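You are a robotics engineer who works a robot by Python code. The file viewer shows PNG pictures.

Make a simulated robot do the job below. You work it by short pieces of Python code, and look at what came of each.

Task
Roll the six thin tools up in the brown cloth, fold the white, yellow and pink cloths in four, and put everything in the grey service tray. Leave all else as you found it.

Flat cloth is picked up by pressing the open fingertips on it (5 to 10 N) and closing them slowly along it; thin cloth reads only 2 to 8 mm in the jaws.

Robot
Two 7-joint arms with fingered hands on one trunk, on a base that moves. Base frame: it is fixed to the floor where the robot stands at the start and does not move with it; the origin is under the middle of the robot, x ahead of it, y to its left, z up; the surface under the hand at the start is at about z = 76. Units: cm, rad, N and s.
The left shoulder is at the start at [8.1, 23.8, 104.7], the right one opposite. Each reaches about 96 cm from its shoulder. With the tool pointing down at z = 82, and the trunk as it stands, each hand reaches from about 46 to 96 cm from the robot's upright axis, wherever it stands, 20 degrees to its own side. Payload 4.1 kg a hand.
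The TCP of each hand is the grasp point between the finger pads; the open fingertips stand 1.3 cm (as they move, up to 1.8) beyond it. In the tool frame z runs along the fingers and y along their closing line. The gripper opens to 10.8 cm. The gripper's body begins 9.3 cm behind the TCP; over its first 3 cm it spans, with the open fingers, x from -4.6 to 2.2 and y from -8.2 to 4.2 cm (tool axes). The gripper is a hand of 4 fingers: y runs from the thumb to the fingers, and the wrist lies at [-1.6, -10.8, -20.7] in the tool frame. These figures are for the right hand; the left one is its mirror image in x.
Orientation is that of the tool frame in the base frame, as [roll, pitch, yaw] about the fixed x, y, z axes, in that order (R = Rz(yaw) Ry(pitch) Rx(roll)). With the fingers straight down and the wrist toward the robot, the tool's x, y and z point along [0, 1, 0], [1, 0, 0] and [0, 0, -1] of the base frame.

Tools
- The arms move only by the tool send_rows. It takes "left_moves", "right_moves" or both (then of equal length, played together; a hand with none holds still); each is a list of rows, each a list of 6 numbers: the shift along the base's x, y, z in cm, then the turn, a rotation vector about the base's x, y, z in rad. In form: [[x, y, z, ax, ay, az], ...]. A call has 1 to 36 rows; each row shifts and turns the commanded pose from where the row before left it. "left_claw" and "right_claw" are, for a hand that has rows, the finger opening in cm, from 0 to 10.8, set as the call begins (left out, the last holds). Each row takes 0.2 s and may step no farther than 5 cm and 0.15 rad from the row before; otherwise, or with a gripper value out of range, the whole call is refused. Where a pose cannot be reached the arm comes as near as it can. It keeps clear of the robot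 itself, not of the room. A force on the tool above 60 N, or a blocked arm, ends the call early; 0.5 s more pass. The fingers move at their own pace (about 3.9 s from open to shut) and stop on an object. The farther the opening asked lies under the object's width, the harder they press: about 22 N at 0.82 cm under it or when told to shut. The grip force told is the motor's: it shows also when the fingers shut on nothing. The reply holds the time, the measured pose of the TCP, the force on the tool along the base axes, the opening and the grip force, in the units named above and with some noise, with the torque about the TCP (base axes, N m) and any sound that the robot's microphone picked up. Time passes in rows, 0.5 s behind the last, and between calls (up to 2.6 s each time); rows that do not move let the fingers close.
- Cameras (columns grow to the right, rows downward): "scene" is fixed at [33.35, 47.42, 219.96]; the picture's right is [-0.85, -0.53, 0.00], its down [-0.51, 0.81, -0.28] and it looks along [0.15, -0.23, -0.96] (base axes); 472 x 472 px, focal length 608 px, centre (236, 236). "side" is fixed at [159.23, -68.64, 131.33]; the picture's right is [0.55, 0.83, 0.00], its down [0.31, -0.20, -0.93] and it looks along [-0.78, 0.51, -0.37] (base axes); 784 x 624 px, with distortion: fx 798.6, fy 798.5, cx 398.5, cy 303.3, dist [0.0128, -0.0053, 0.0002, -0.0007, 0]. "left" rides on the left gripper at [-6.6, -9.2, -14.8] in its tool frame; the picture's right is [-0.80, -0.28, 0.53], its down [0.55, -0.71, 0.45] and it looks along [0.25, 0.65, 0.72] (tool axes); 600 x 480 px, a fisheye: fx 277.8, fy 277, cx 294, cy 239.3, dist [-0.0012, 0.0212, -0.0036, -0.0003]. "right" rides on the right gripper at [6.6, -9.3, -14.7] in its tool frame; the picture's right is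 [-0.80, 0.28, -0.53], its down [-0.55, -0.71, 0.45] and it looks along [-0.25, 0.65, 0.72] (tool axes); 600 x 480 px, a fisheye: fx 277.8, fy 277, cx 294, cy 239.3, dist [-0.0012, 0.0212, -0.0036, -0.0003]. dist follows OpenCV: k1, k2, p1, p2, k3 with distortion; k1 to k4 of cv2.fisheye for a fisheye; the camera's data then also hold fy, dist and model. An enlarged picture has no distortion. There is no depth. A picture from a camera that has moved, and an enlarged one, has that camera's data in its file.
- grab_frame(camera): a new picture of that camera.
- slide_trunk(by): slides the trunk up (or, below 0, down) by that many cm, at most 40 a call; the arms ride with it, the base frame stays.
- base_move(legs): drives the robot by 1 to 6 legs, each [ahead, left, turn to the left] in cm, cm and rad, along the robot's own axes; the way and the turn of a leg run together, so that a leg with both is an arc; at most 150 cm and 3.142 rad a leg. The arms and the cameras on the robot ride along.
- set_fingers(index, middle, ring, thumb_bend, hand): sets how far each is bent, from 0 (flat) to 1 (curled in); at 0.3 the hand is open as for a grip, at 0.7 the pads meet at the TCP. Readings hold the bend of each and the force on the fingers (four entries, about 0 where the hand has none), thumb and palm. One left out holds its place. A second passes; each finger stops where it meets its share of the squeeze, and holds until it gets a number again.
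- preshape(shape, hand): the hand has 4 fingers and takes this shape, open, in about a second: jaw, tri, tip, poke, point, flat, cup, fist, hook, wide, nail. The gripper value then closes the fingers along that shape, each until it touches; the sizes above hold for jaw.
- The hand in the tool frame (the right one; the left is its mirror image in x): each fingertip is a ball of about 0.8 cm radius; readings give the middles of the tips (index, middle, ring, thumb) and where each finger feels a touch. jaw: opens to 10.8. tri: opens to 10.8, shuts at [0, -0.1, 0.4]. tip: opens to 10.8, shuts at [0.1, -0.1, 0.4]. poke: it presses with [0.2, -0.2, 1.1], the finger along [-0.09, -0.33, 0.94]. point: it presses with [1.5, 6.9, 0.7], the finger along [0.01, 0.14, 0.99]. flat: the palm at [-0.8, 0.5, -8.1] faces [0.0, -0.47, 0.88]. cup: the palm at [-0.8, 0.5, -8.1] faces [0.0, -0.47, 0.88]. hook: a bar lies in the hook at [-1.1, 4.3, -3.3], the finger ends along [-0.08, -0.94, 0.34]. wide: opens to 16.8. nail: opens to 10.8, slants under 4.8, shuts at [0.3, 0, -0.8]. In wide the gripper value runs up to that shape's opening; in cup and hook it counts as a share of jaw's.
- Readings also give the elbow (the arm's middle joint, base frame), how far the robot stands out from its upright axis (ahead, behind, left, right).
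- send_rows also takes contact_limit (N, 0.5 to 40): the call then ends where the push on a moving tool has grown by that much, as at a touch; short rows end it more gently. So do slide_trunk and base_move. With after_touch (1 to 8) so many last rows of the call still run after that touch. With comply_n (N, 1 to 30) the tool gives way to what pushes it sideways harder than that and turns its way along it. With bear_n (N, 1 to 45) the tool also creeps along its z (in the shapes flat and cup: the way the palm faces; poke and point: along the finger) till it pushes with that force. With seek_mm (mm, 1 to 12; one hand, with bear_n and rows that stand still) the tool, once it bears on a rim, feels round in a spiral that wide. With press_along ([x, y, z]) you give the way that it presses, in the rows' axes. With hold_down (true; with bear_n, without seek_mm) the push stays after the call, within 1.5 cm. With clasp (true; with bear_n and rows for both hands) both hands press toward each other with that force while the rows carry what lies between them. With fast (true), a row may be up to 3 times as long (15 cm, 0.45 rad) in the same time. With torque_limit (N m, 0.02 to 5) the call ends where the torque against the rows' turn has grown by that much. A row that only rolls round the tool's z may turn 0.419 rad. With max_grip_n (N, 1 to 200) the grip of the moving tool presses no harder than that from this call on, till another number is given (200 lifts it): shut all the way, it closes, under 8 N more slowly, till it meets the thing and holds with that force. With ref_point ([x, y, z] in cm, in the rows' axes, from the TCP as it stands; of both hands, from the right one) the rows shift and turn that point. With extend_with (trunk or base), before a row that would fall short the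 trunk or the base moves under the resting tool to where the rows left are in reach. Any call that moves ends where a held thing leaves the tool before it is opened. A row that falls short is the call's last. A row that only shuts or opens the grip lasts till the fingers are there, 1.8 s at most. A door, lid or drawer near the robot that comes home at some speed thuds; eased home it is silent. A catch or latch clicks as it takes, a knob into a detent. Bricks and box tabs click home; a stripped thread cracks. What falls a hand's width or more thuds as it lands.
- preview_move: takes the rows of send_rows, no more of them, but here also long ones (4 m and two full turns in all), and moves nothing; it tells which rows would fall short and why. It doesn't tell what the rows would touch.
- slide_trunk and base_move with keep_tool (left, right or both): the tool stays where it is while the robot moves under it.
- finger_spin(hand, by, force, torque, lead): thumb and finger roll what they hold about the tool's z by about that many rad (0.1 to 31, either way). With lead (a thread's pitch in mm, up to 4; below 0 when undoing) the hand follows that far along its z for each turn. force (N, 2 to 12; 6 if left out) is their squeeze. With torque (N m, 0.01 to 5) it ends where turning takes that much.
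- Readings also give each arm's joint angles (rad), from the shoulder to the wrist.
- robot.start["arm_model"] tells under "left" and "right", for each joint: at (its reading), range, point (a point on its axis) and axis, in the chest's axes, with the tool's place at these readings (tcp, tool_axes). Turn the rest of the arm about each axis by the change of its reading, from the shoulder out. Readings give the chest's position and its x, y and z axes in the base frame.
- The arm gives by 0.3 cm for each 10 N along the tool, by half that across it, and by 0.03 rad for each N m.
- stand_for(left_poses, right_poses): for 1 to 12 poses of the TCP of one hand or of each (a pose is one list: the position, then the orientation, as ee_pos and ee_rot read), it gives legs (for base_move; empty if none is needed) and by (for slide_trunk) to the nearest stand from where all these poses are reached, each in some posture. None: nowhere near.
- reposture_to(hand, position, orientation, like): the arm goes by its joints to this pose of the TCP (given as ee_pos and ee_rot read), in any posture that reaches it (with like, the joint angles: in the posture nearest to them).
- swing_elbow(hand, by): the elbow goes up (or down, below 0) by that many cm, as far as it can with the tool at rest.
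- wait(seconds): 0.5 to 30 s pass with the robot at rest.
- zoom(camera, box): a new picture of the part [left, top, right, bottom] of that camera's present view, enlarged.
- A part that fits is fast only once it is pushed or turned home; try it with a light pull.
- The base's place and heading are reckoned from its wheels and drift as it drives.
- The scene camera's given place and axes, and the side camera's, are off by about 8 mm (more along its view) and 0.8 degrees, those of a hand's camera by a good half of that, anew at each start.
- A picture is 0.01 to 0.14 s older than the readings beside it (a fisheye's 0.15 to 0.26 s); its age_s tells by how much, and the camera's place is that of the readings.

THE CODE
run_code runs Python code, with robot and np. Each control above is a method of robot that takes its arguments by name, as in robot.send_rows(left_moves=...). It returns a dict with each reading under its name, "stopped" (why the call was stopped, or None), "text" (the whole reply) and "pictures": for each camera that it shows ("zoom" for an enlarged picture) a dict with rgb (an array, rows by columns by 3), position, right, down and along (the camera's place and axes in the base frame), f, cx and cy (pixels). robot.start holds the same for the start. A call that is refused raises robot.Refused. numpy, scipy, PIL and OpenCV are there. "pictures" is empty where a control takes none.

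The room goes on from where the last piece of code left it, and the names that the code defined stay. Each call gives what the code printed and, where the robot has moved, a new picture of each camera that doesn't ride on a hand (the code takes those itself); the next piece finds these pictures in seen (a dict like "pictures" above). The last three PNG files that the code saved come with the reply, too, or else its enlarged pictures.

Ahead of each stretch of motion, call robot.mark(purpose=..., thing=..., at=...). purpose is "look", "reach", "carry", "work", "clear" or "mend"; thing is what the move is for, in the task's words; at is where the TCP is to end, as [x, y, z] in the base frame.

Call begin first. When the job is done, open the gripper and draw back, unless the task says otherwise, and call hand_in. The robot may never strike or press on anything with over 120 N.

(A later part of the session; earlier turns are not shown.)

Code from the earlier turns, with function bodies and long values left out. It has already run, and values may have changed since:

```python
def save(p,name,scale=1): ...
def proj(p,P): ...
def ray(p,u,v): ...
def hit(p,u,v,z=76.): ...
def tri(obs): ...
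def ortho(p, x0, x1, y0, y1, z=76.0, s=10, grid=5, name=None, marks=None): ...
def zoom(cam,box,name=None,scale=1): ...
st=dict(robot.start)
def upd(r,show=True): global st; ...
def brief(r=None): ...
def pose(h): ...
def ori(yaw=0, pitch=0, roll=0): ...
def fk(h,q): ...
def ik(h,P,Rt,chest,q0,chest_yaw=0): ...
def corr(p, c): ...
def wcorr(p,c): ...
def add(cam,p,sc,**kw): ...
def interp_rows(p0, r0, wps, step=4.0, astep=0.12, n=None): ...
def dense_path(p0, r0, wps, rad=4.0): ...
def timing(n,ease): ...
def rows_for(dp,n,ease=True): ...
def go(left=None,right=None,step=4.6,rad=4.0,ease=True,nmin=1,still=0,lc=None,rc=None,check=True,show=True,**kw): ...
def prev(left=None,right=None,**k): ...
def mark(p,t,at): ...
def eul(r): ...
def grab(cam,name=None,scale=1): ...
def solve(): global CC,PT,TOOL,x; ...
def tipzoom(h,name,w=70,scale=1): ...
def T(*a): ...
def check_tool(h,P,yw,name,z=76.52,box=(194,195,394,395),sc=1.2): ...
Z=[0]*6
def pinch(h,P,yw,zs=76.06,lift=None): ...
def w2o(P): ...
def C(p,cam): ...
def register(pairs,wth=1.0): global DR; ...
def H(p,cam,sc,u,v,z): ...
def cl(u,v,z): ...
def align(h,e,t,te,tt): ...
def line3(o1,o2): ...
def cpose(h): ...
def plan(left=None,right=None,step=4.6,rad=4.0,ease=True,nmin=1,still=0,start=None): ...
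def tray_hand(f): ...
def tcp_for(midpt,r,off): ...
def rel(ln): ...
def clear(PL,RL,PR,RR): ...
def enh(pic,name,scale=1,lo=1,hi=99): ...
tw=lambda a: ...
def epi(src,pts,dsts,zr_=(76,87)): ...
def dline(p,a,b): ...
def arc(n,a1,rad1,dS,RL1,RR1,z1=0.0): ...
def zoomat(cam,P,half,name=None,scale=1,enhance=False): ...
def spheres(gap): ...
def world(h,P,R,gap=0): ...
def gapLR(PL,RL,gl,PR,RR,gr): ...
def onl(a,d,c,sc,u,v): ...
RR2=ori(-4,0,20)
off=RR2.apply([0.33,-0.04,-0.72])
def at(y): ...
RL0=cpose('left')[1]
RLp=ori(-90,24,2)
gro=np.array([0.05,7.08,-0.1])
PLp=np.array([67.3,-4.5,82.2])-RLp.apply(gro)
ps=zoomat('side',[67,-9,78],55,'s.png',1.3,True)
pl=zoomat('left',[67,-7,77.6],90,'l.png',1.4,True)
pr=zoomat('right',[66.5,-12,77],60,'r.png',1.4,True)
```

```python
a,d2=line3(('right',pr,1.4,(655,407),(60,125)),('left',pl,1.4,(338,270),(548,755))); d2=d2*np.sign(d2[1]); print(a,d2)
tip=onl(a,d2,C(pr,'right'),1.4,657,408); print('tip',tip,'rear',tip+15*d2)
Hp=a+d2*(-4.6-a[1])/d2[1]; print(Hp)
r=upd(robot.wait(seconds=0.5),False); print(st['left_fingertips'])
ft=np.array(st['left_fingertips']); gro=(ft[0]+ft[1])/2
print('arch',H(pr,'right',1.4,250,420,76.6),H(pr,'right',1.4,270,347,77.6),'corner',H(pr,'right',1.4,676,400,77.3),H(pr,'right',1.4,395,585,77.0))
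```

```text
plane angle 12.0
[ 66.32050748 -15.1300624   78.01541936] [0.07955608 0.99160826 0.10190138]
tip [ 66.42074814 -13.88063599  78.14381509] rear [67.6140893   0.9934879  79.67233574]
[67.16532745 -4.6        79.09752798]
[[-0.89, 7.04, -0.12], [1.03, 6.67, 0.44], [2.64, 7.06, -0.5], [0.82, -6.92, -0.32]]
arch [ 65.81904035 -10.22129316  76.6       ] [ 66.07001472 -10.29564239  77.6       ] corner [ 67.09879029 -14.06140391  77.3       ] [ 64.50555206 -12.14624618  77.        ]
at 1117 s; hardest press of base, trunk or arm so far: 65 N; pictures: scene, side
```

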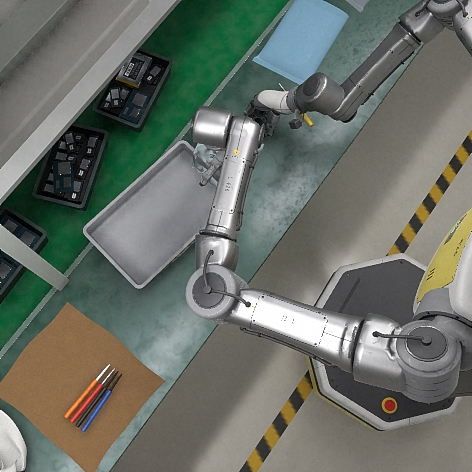

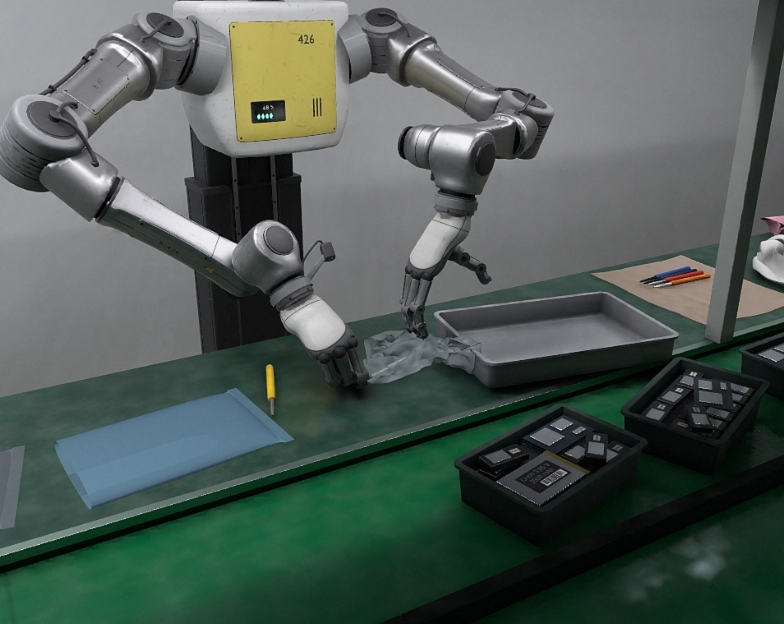

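```python
a,d2=line3(('side',ps,1.3,(380,497),(615,378)),('left',pl,1.4,(338,270),(548,755))); d2=d2*np.sign(d2[1]); print(a,d2)
tip=onl(a,d2,C(pr,'right'),1.4,657,408); print('tip',tip,'rear',tip+15*d2)
Hp=a+d2*(-4.6-a[1])/d2[1]; print(Hp)
RLp=ori(-90,24,7)
PLp=np.array([Hp[0],-4.6,78.3])-RLp.apply(gro); print(PLp,np.round(PLp+RLp.apply(ft),2))
r=go(left=[(PLp+[0,0,3],RLp),(PLp,RLp)],right=[(at(-14.8),RR2),(at(-14.6),RR2)],step=1.0,rc=0)
r=upd(robot.send_rows(left_moves=[Z]*5,bear_n=14,press_along=[0,0,-1],hold_down=True))
P,R=pose('left'); print(np.round(P+R.apply(np.array(st['left_fingertips'])),2),st['left_finger forces'])
robot.wait(seconds=0.5)
ps=zoomat('side',[67,-9,78],55,'s.png',1.3,True)
pl=zoomat('left',[67,-7,77.6],100,'l.png',1.4,True)
pr=zoomat('right',[66.5,-11,77],70,'r.png',1.4,True)
```

```text
plane angle 75.0
[ 66.95156123 -14.86622101  76.31723953] [0.030793   0.97190521 0.23334966]
tip [ 66.98327801 -13.86515865  76.55758968] rear [67.44517297  0.71341944 80.05783454]
[67.27682722 -4.6        78.78210868]
[67.1878499   1.60123114 81.22546413] [[66.29 -4.83 78.37]
 [68.26 -4.37 78.23]
 [69.75 -5.18 79.1 ]
 [67.96  7.75 84.42]]
t=1121.5 stopped=None
 L p=[67.22, 1.56, 81.46] r=[-2.73, -0.117, -0.049] F=[4.4, 0.8, 7.6] gap=12.47 g=1.3 elb=[46.4, 31.7, 105.4]
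 R p=[67.15, -14.7, 76.03] r=[-3.138, -0.346, 1.5] F=[-0.2, -2.9, 0.0] gap=0.33 g=3.1 elb=[40.2, -48.3, 111.0]
t=1123.1 stopped=None
 L p=[67.19, 1.47, 81.01] r=[-2.737, -0.114, -0.052] F=[2.8, -0.5, 10.3] gap=12.48 g=0.2 elb=[46.3, 31.7, 105.1]
 R p=[67.13, -14.7, 76.01] r=[-3.138, -0.346, 1.5] F=[0.7, -2.1, -1.2] gap=0.32 g=3.0 elb=[40.2, -48.3, 110.9]
[[66.3  -4.9  78.37]
 [68.36 -4.44 78.17]
 [69.84 -5.42 79.01]
 [67.98  7.67 84.1 ]] [0.1, 0.8, 0.0, 0.1, 0.1, 0.0]
at 1126 s; hardest press of base, trunk or arm so far: 65 N; pictures: scene, side, s.png, l.png, r.png
```

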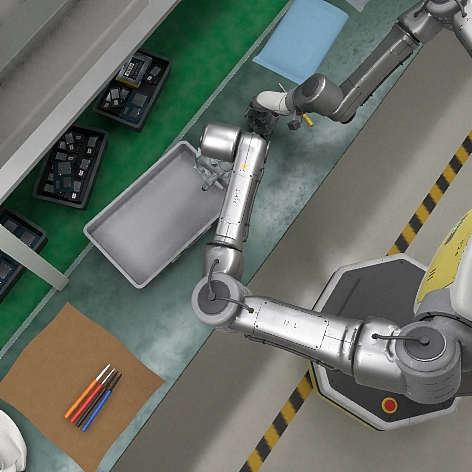

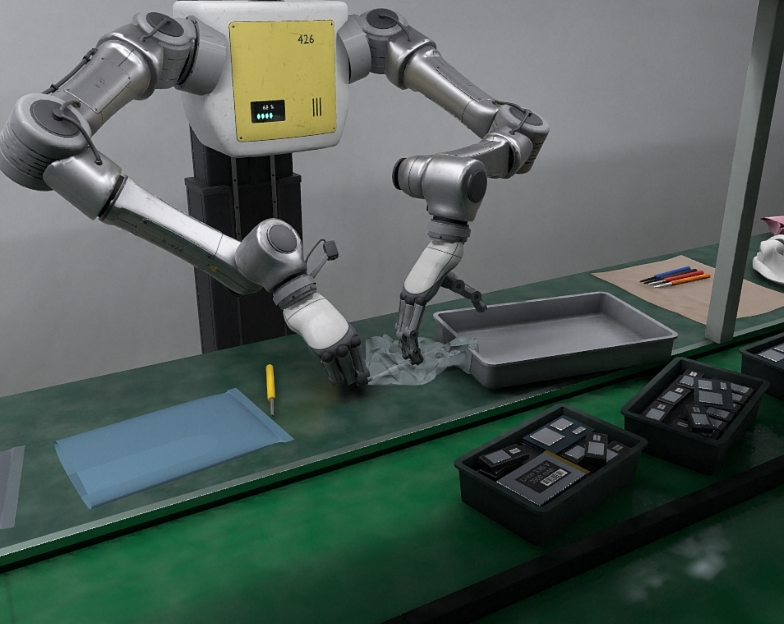

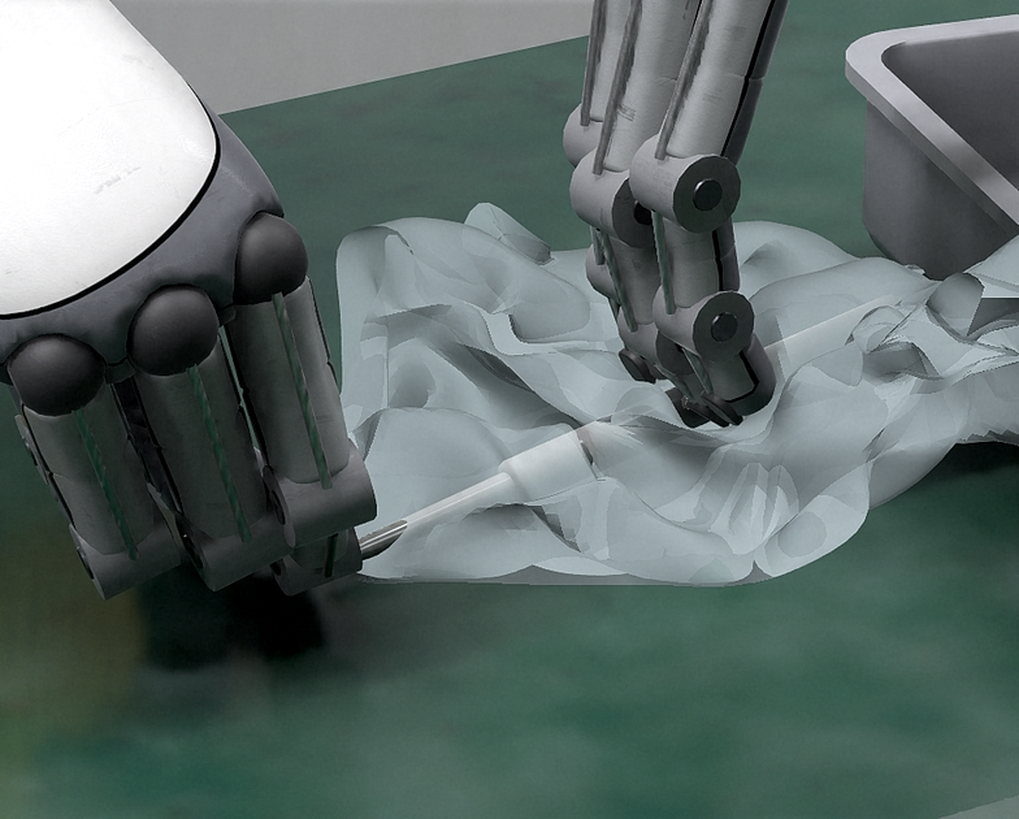

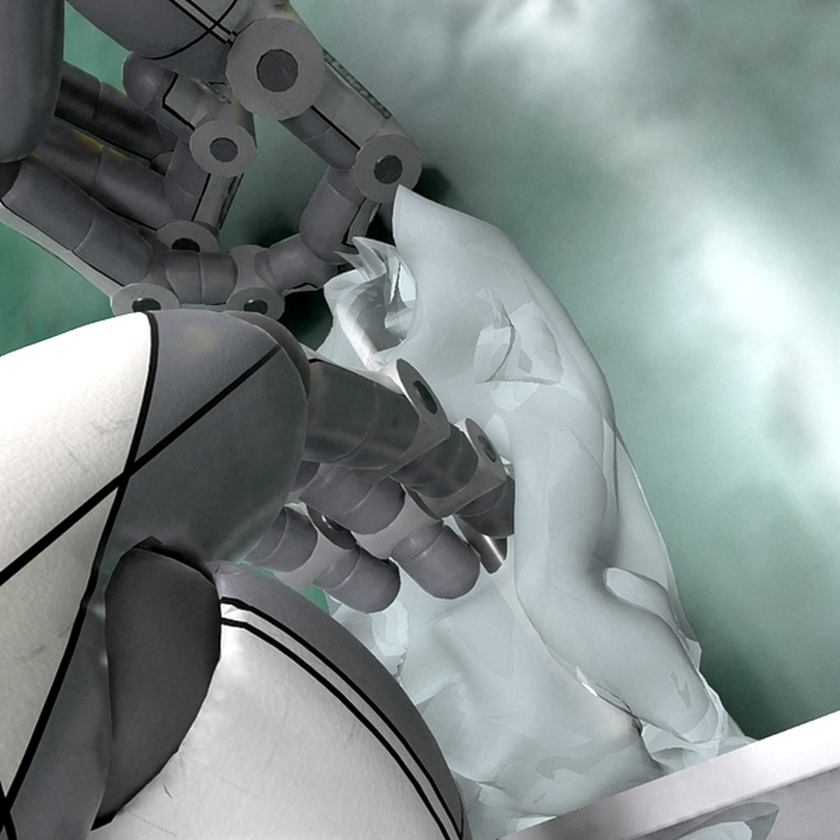

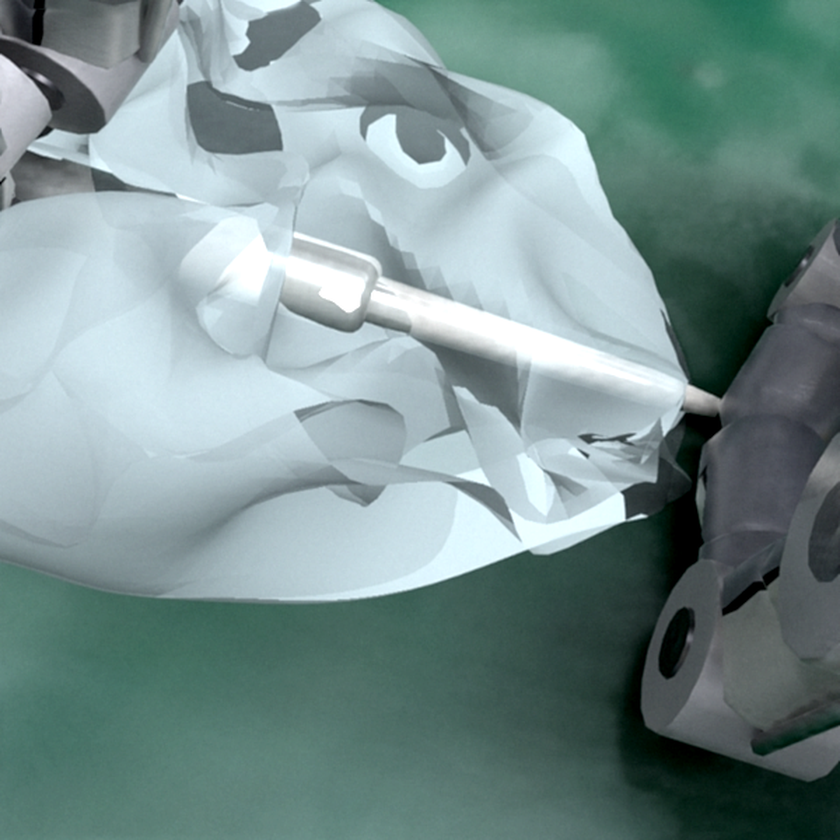

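```python
a,d2=line3(('side',ps,1.3,(362,548),(860,315)),('right',pr,1.4,(715,405),(300,275))); d2=d2*np.sign(d2[1]); print(a,d2)
tip=onl(a,d2,C(pr,'right'),1.4,722,408); print('tip',tip,'sh',onl(a,d2,C(pr,'right'),1.4,370,298),'rear',tip+15*d2, 'at pin',a+d2*(-4.7-a[1])/d2[1])
print('flap point',T(('left',pl,1.4,400,186),('right',pr,1.4,520,540)),T(('side',ps,1.3,340,240),('right',pr,1.4,520,540)))
o=ortho(C(pr,'right'),60,73,-17,-4,76.8,60,1,'o.png')
p2=zoomat('right',[65.7,-12,77],36,'r.png',1.4,True)
p3=zoomat('left',[65.7,-12,77],36,'l.png',1.4,True)
```

```text
plane angle 87.0
[ 68.00991711 -14.7286292   76.23925799] [-0.09163166  0.98959694  0.11091232]
tip [ 67.94394232 -14.01611941  76.31911485] sh [67.52335298 -9.47386947 76.82820239] rear [66.56946736  0.82783463 77.9827996 ] at pin [67.08131685 -4.7        77.36324944]
flap point (array([ 64.02, -12.32,  78.93]), array([0.1, 0.1])) (array([ 63.52, -11.8 ,  80.97]), array([0.71, 0.71]))
at 1129 s; hardest press of base, trunk or arm so far: 65 N; pictures: o.png, r.png, l.png
```

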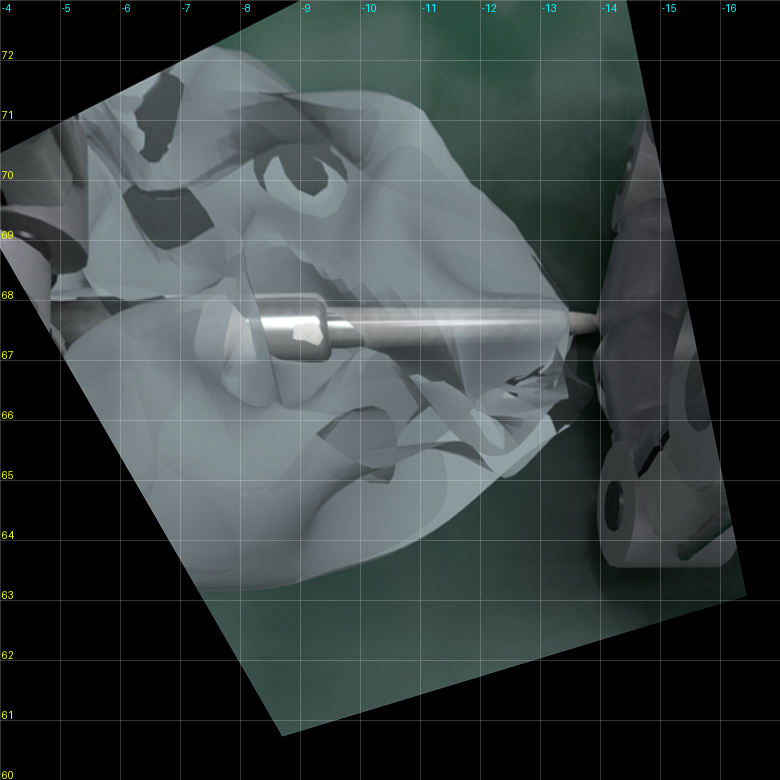

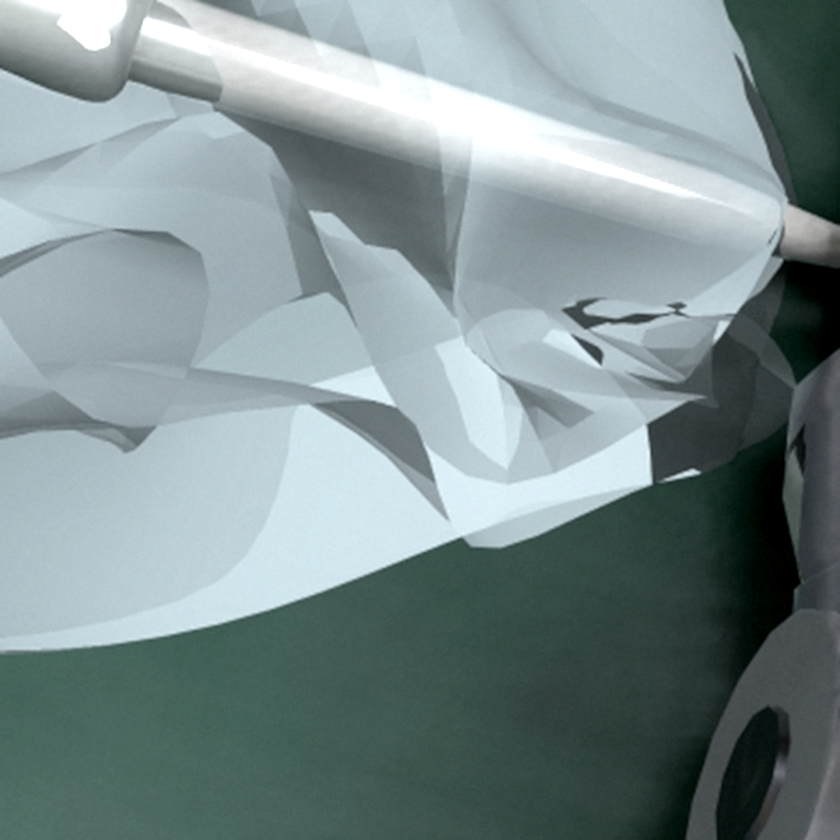

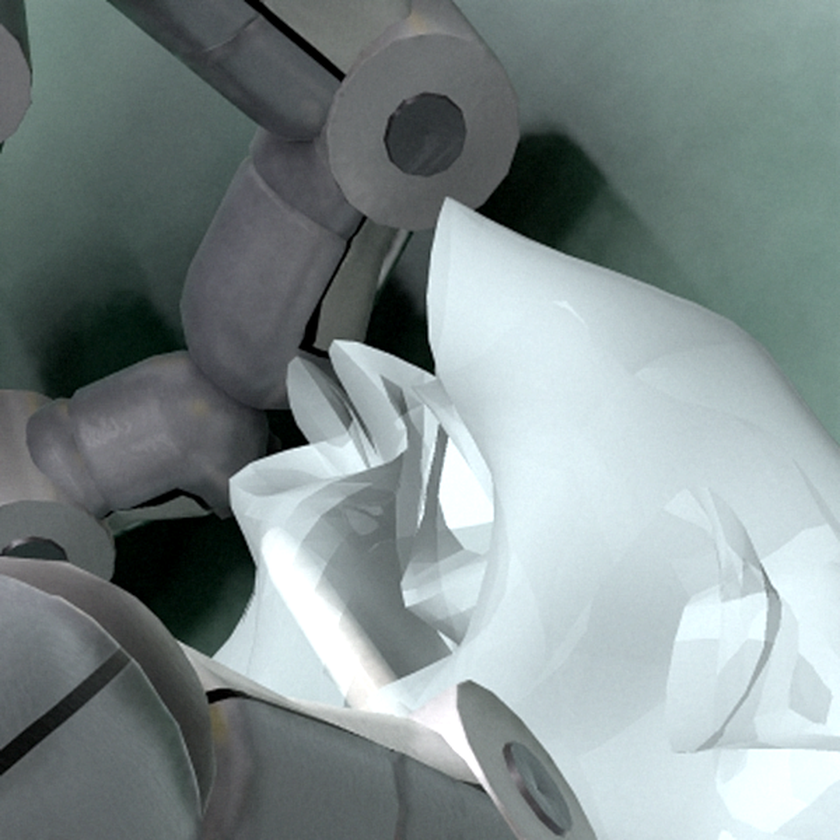

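```python
Rr=ori(84,-12,0)
Pp=np.array([66.35,-12.75,76.3])
PL,RL=pose('left'); print(gapLR(PL,RL,12.5,Pp,Rr,3.2),gapLR(PL,RL,12.5,Pp+[0,-0.8,4],Rr,3.2))
mark('mend','grey sleeve (film at the silver tool)',list(Pp))
r=go(right=[([67.0,-16.5,77.5],RR2),([66.6,-16.5,81.0],ori(50,-8,8)),(Pp+[0,-0.8,4.2],Rr),(Pp+[0,-0.1,1.8],Rr),(Pp+[0,0,0.2],Rr)],rc=3.2,step=1.6,rad=6,still=1)
robot.wait(seconds=0.5)
ps=zoomat('side',[67,-11,78],50,'s.png',1.3,True)
pl=zoomat('left',[66.5,-11,77.3],60,'l.png',1.4,True)
pr=zoomat('right',[66.3,-12,77],60,'r.png',1.3,True)
```

```text
(-0.6, 2, 2) (1.0, 2, 1)
t=1137.0 stopped=None
 L p=[67.25, 1.36, 80.29] r=[-2.746, -0.118, -0.047] F=[4.0, -0.1, 12.4] gap=12.76 g=0.0 elb=[46.2, 31.7, 104.5]
 R p=[66.37, -12.71, 76.54] r=[2.932, -0.005, 3.035] F=[0.7, -1.8, 0.1] gap=3.24 g=0.1 elb=[43.8, -44.7, 113.4]
t=1137.7 stopped=None
 L p=[67.27, 1.4, 80.24] r=[-2.742, -0.119, -0.048] F=[3.8, 0.1, 11.6] gap=12.75 g=0.4 elb=[46.2, 31.6, 104.5]
 R p=[66.37, -12.71, 76.53] r=[2.932, -0.005, 3.035] F=[0.6, -1.8, 0.1] gap=3.24 g=0.1 elb=[43.8, -44.7, 113.4]
at 1140 s; hardest press of base, trunk or arm so far: 65 N; pictures: scene, side, s.png, l.png, r.png
```

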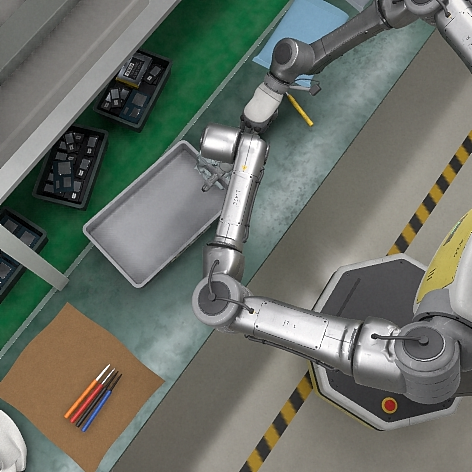

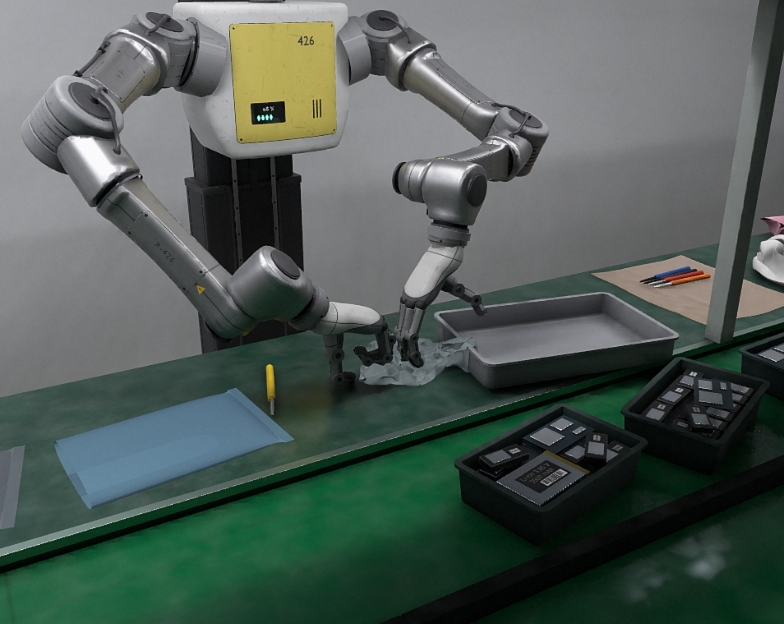

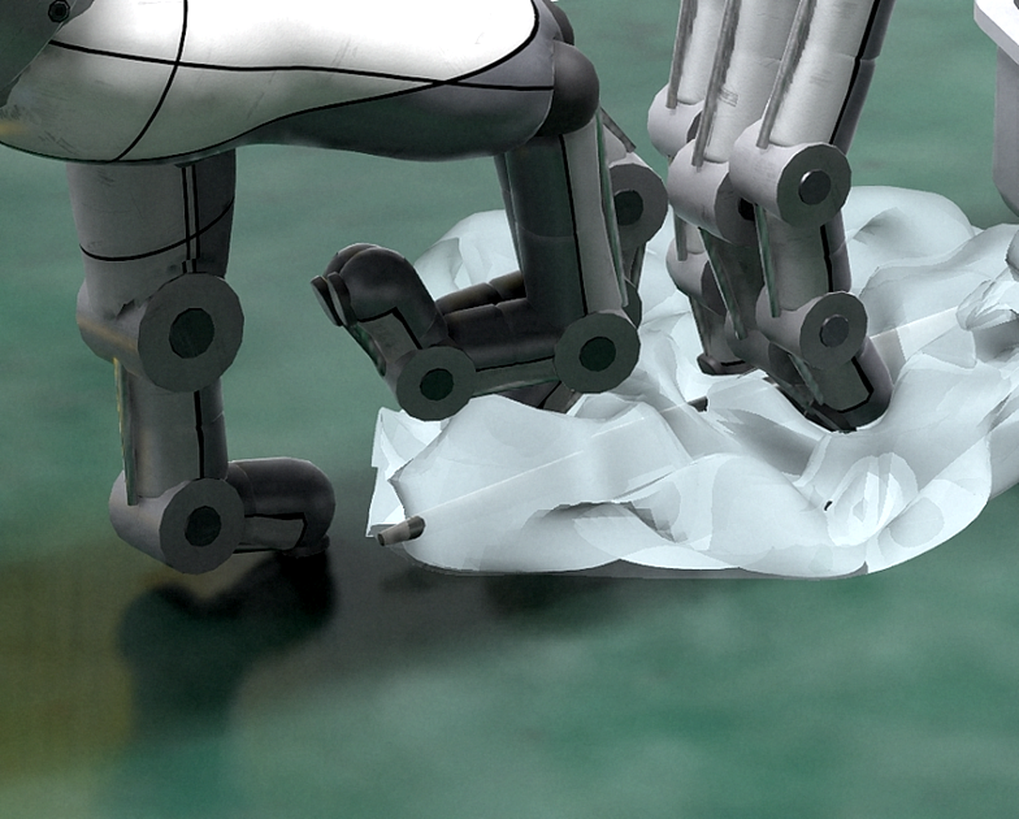

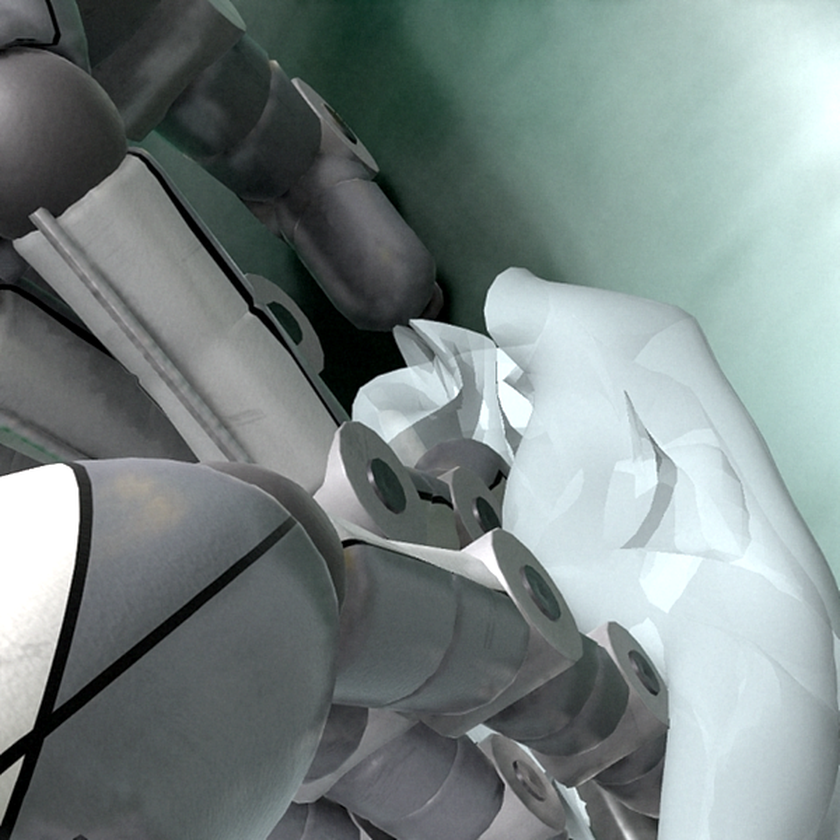

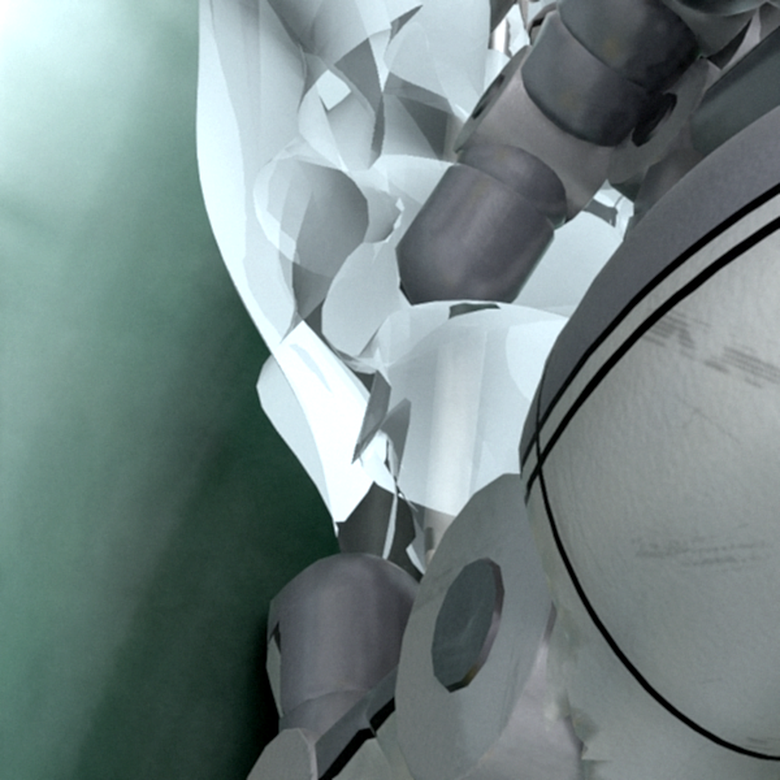

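```python
r=upd(robot.send_rows(right_moves=[Z]*10,right_claw=0,max_grip_n=25,bear_n=4))
ft=np.array(st['right_fingertips']); print(ft,np.linalg.norm(ft[0]-ft[3]),st['right_finger forces'])
robot.wait(seconds=0.5)
ps=zoomat('side',[67,-11,78],50,'s.png',1.3,True)
pl=zoomat('left',[66.5,-11,77.3],60,'l.png',1.4,True)
pr=zoomat('right',[66.3,-12,77],60,'r.png',1.3,True)
```

```text
t=1147.2 stopped=None
 L p=[67.36, 1.4, 79.98] r=[-2.749, -0.121, -0.046] F=[4.4, 0.0, 14.0] gap=12.78 g=0.2 elb=[46.1, 31.6, 104.3]
 R p=[66.38, -12.58, 76.42] r=[2.932, -0.003, 3.034] F=[-0.2, -1.2, 3.7] gap=0.0 g=22.3 elb=[43.8, -44.6, 113.3]
[[ 0.42  0.38 -0.84]
 [-0.89 -0.3  -6.45]
 [-2.7  -0.45 -7.08]
 [ 0.19 -0.9  -1.03]] 1.3143059004660977 [0.0, 0.0, 0.1, 0.1, 0.1, 0.0]
at 1150 s; hardest press of base, trunk or arm so far: 65 N; pictures: scene, side, s.png, l.png, r.png
```

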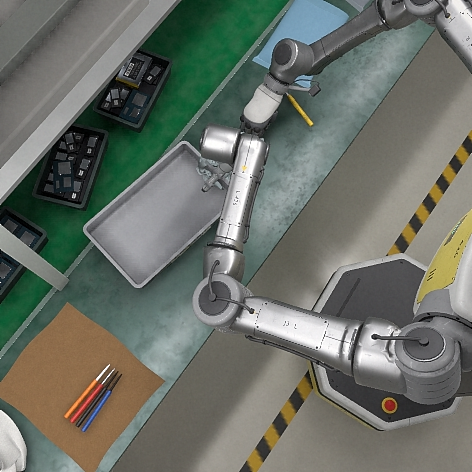

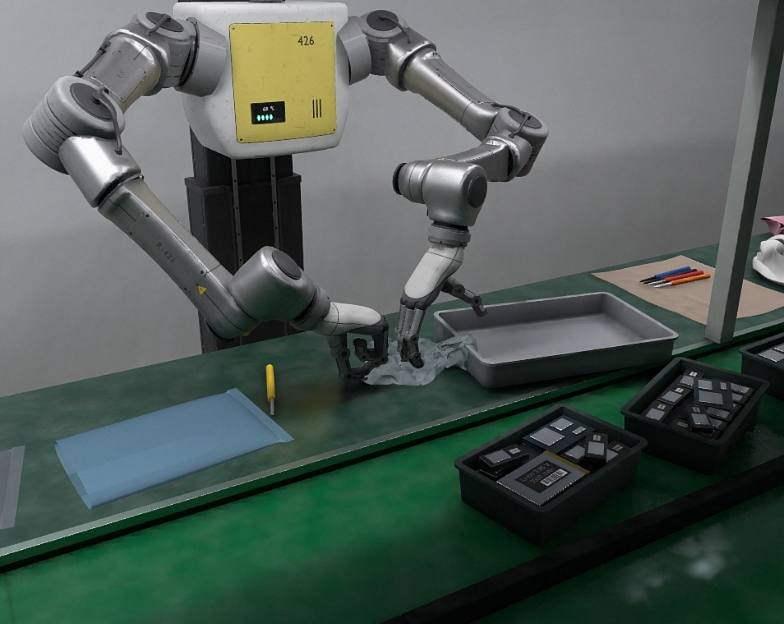

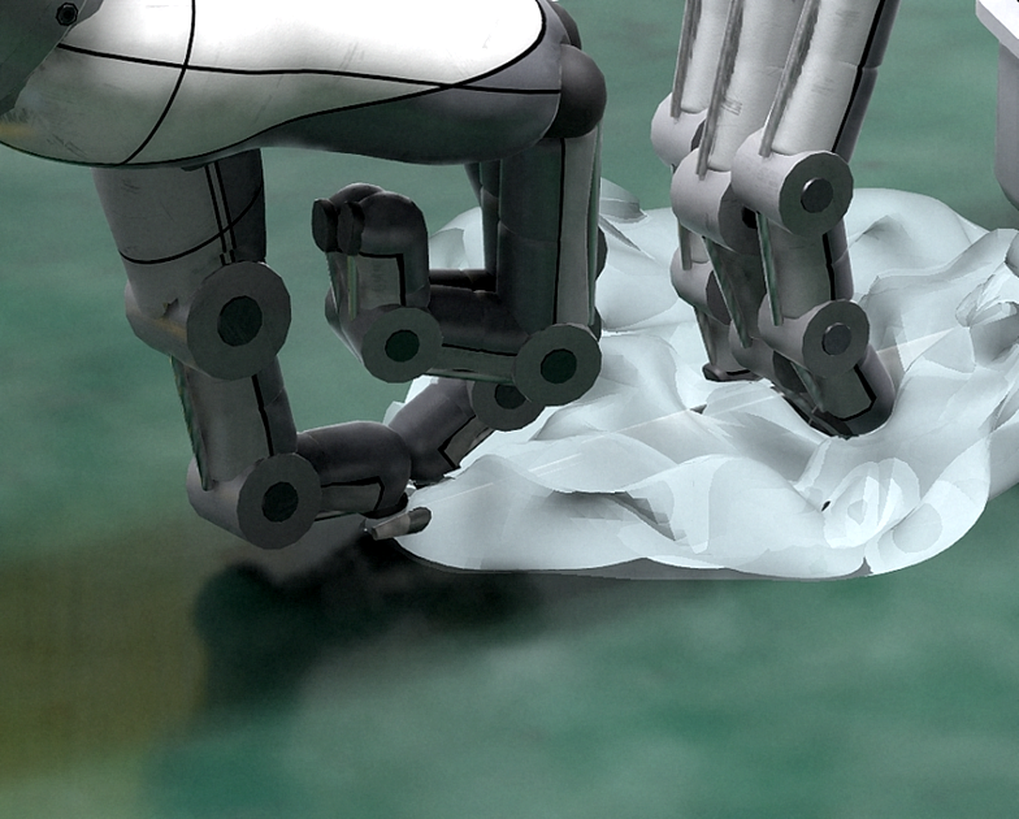

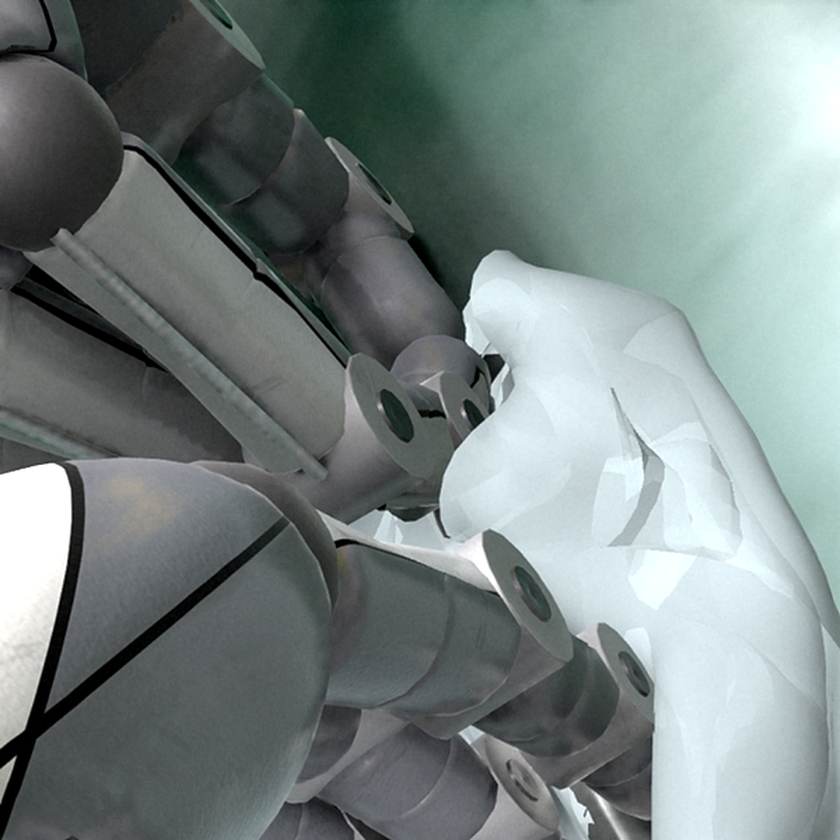

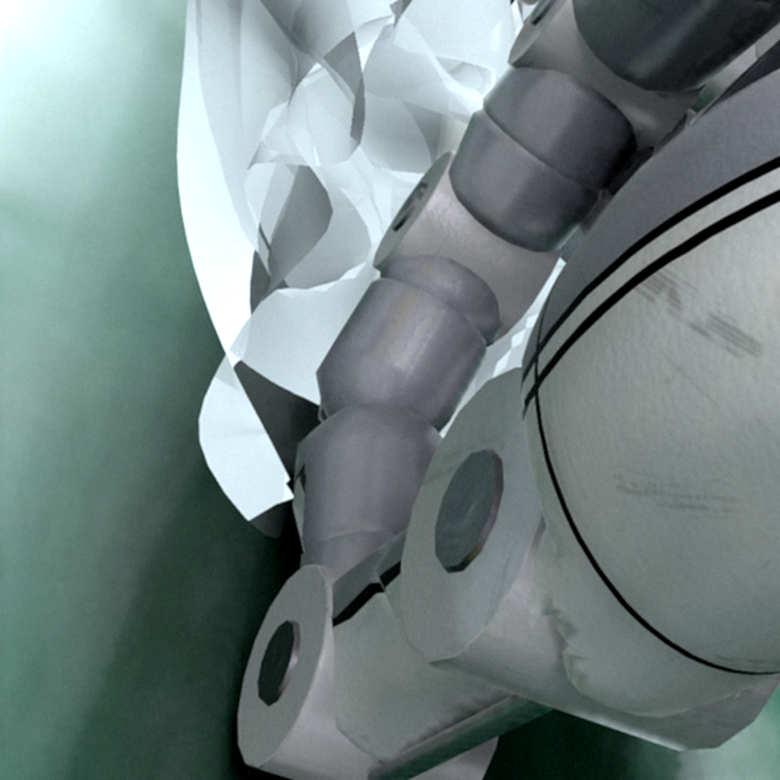

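```python
Pc,Rr=cpose('right'); print(Pc)
r=go(right=[([66.4,-15.6,76.35],Rr)],step=0.4,ease=False,still=2,rc=0)
ft=np.array(st['right_fingertips']); print(ft,np.linalg.norm(ft[0]-ft[3]),st['right_finger forces'])
robot.wait(seconds=0.5)
ps=zoomat('side',[67,-12,77.5],42,'s.png',1.3,True)
pl=zoomat('left',[66.5,-12,77.3],60,'l.png',1.4,True)
pr=zoomat('right',[66.3,-13,77],60,'r.png',1.3,True)
```

```text
[ 66.38  -12.58   76.235]
t=1155.3 stopped=None
 L p=[67.27, 1.24, 79.96] r=[-2.753, -0.121, -0.05] F=[3.0, -2.1, 14.6] gap=12.96 g=0.3 elb=[46.1, 31.6, 104.3]
 R p=[66.36, -15.41, 76.5] r=[2.93, -0.005, 3.036] F=[2.5, 5.6, 2.8] gap=0.0 g=21.7 elb=[42.9, -45.9, 113.5]
[[ 0.39  0.31 -0.91]
 [-0.89 -0.3  -6.45]
 [-2.7  -0.45 -7.08]
 [ 0.2  -0.76 -0.84]] 1.0889903580840374 [0.0, 0.0, 0.1, 0.1, 0.1, 0.0]
at 1158 s; hardest press of base, trunk or arm so far: 65 N; pictures: scene, side, s.png, l.png, r.png
```

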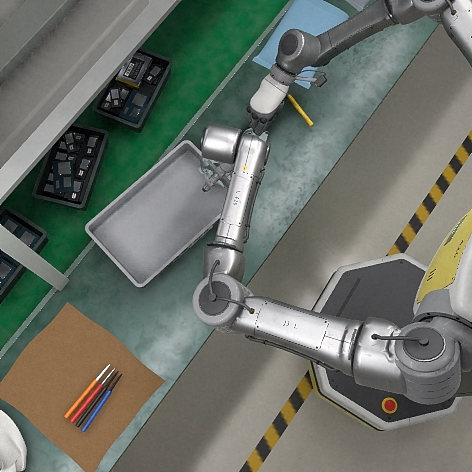

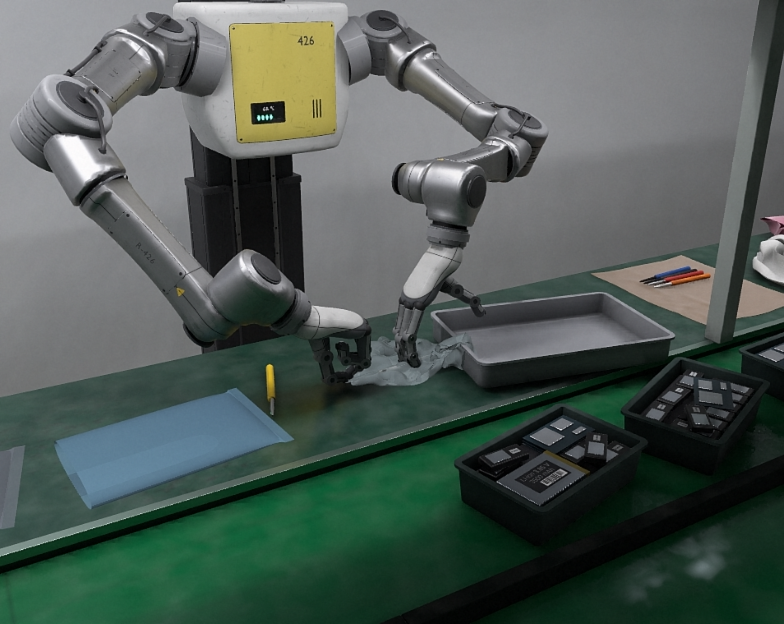

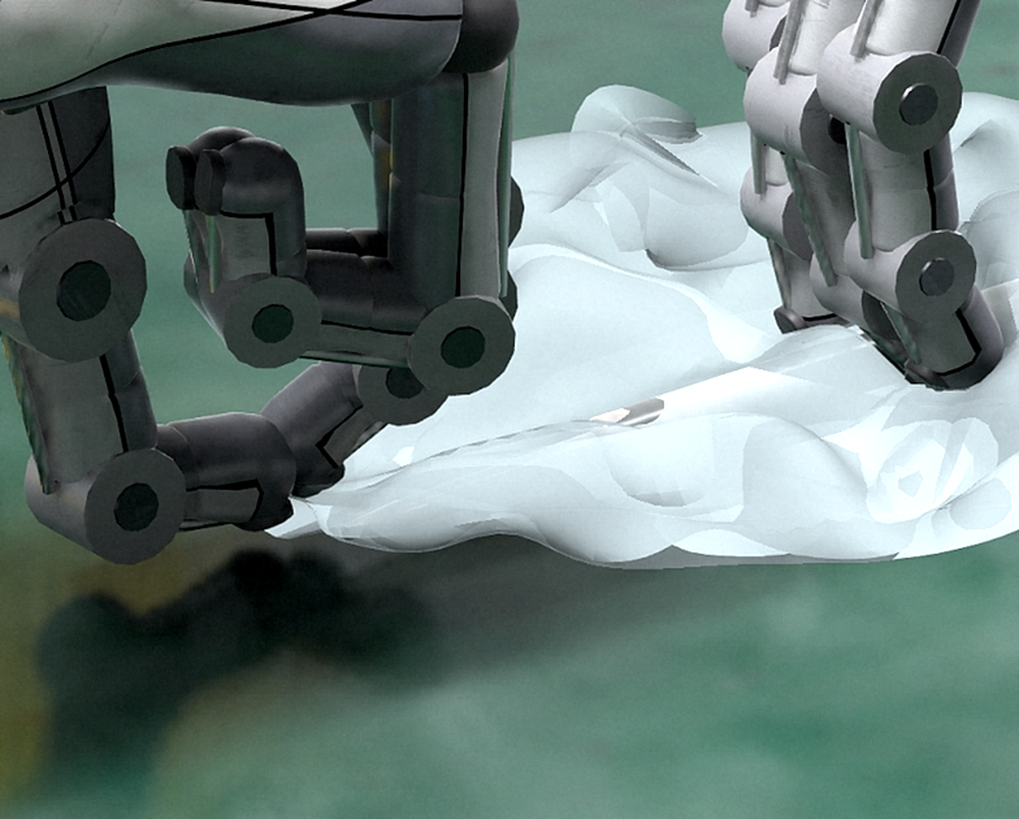

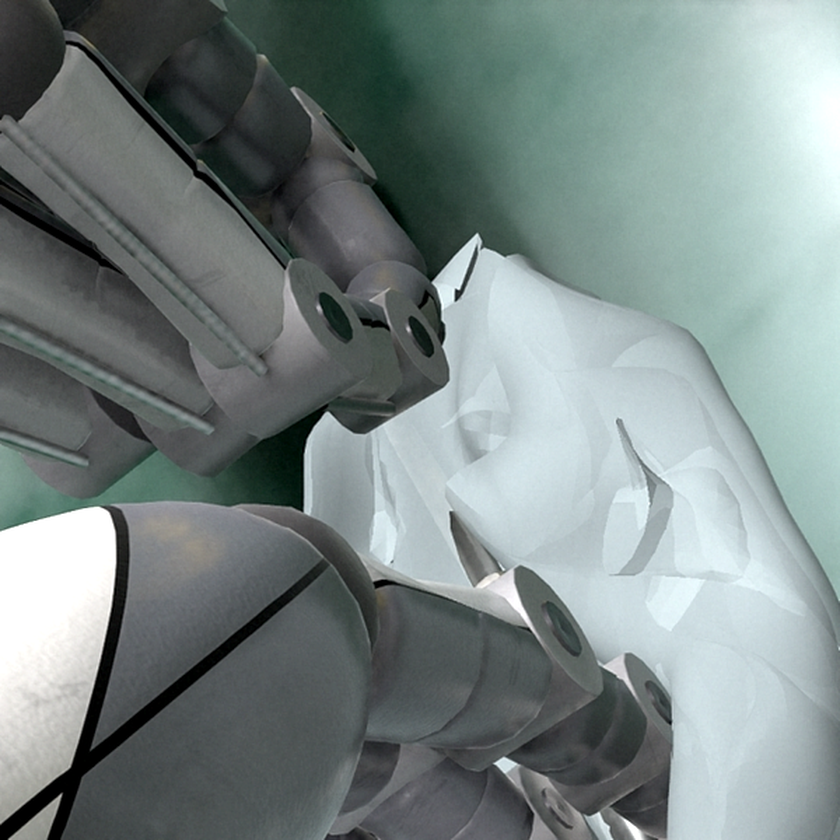

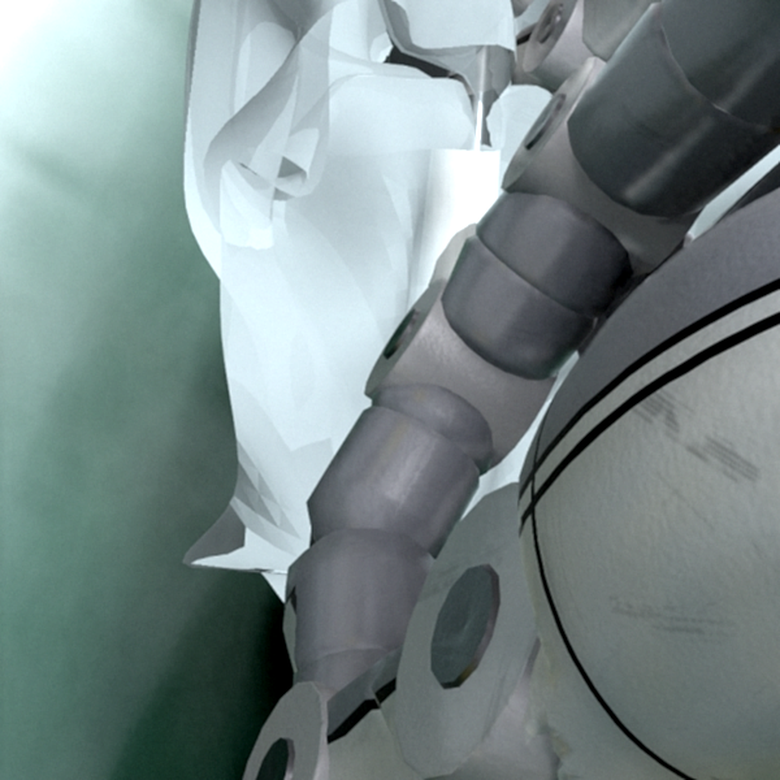

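```python
def enh2(p,name,sc,lo,hi):
    from PIL import Image
    a=p['rgb'].astype(float); a=np.clip((a-lo)/(hi-lo),0,1)*255
    im=Image.fromarray(a.astype(np.uint8)); im=im.resize((int(im.width*sc),int(im.height*sc)),Image.LANCZOS); im.save(name)
ps=zoomat('side',[67,-12.5,76.9],26); enh2(ps,'s.png',1.3,50,150)
pl=zoomat('left',[66,-12.5,77],42); enh2(pl,'l.png',1.4,50,170)
pr=zoomat('right',[65.5,-12,77],55); enh2(pr,'r.png',1.4,50,170)
```

```text
at 1162 s; hardest press of base, trunk or arm so far: 65 N; pictures: s.png, l.png, r.png
```

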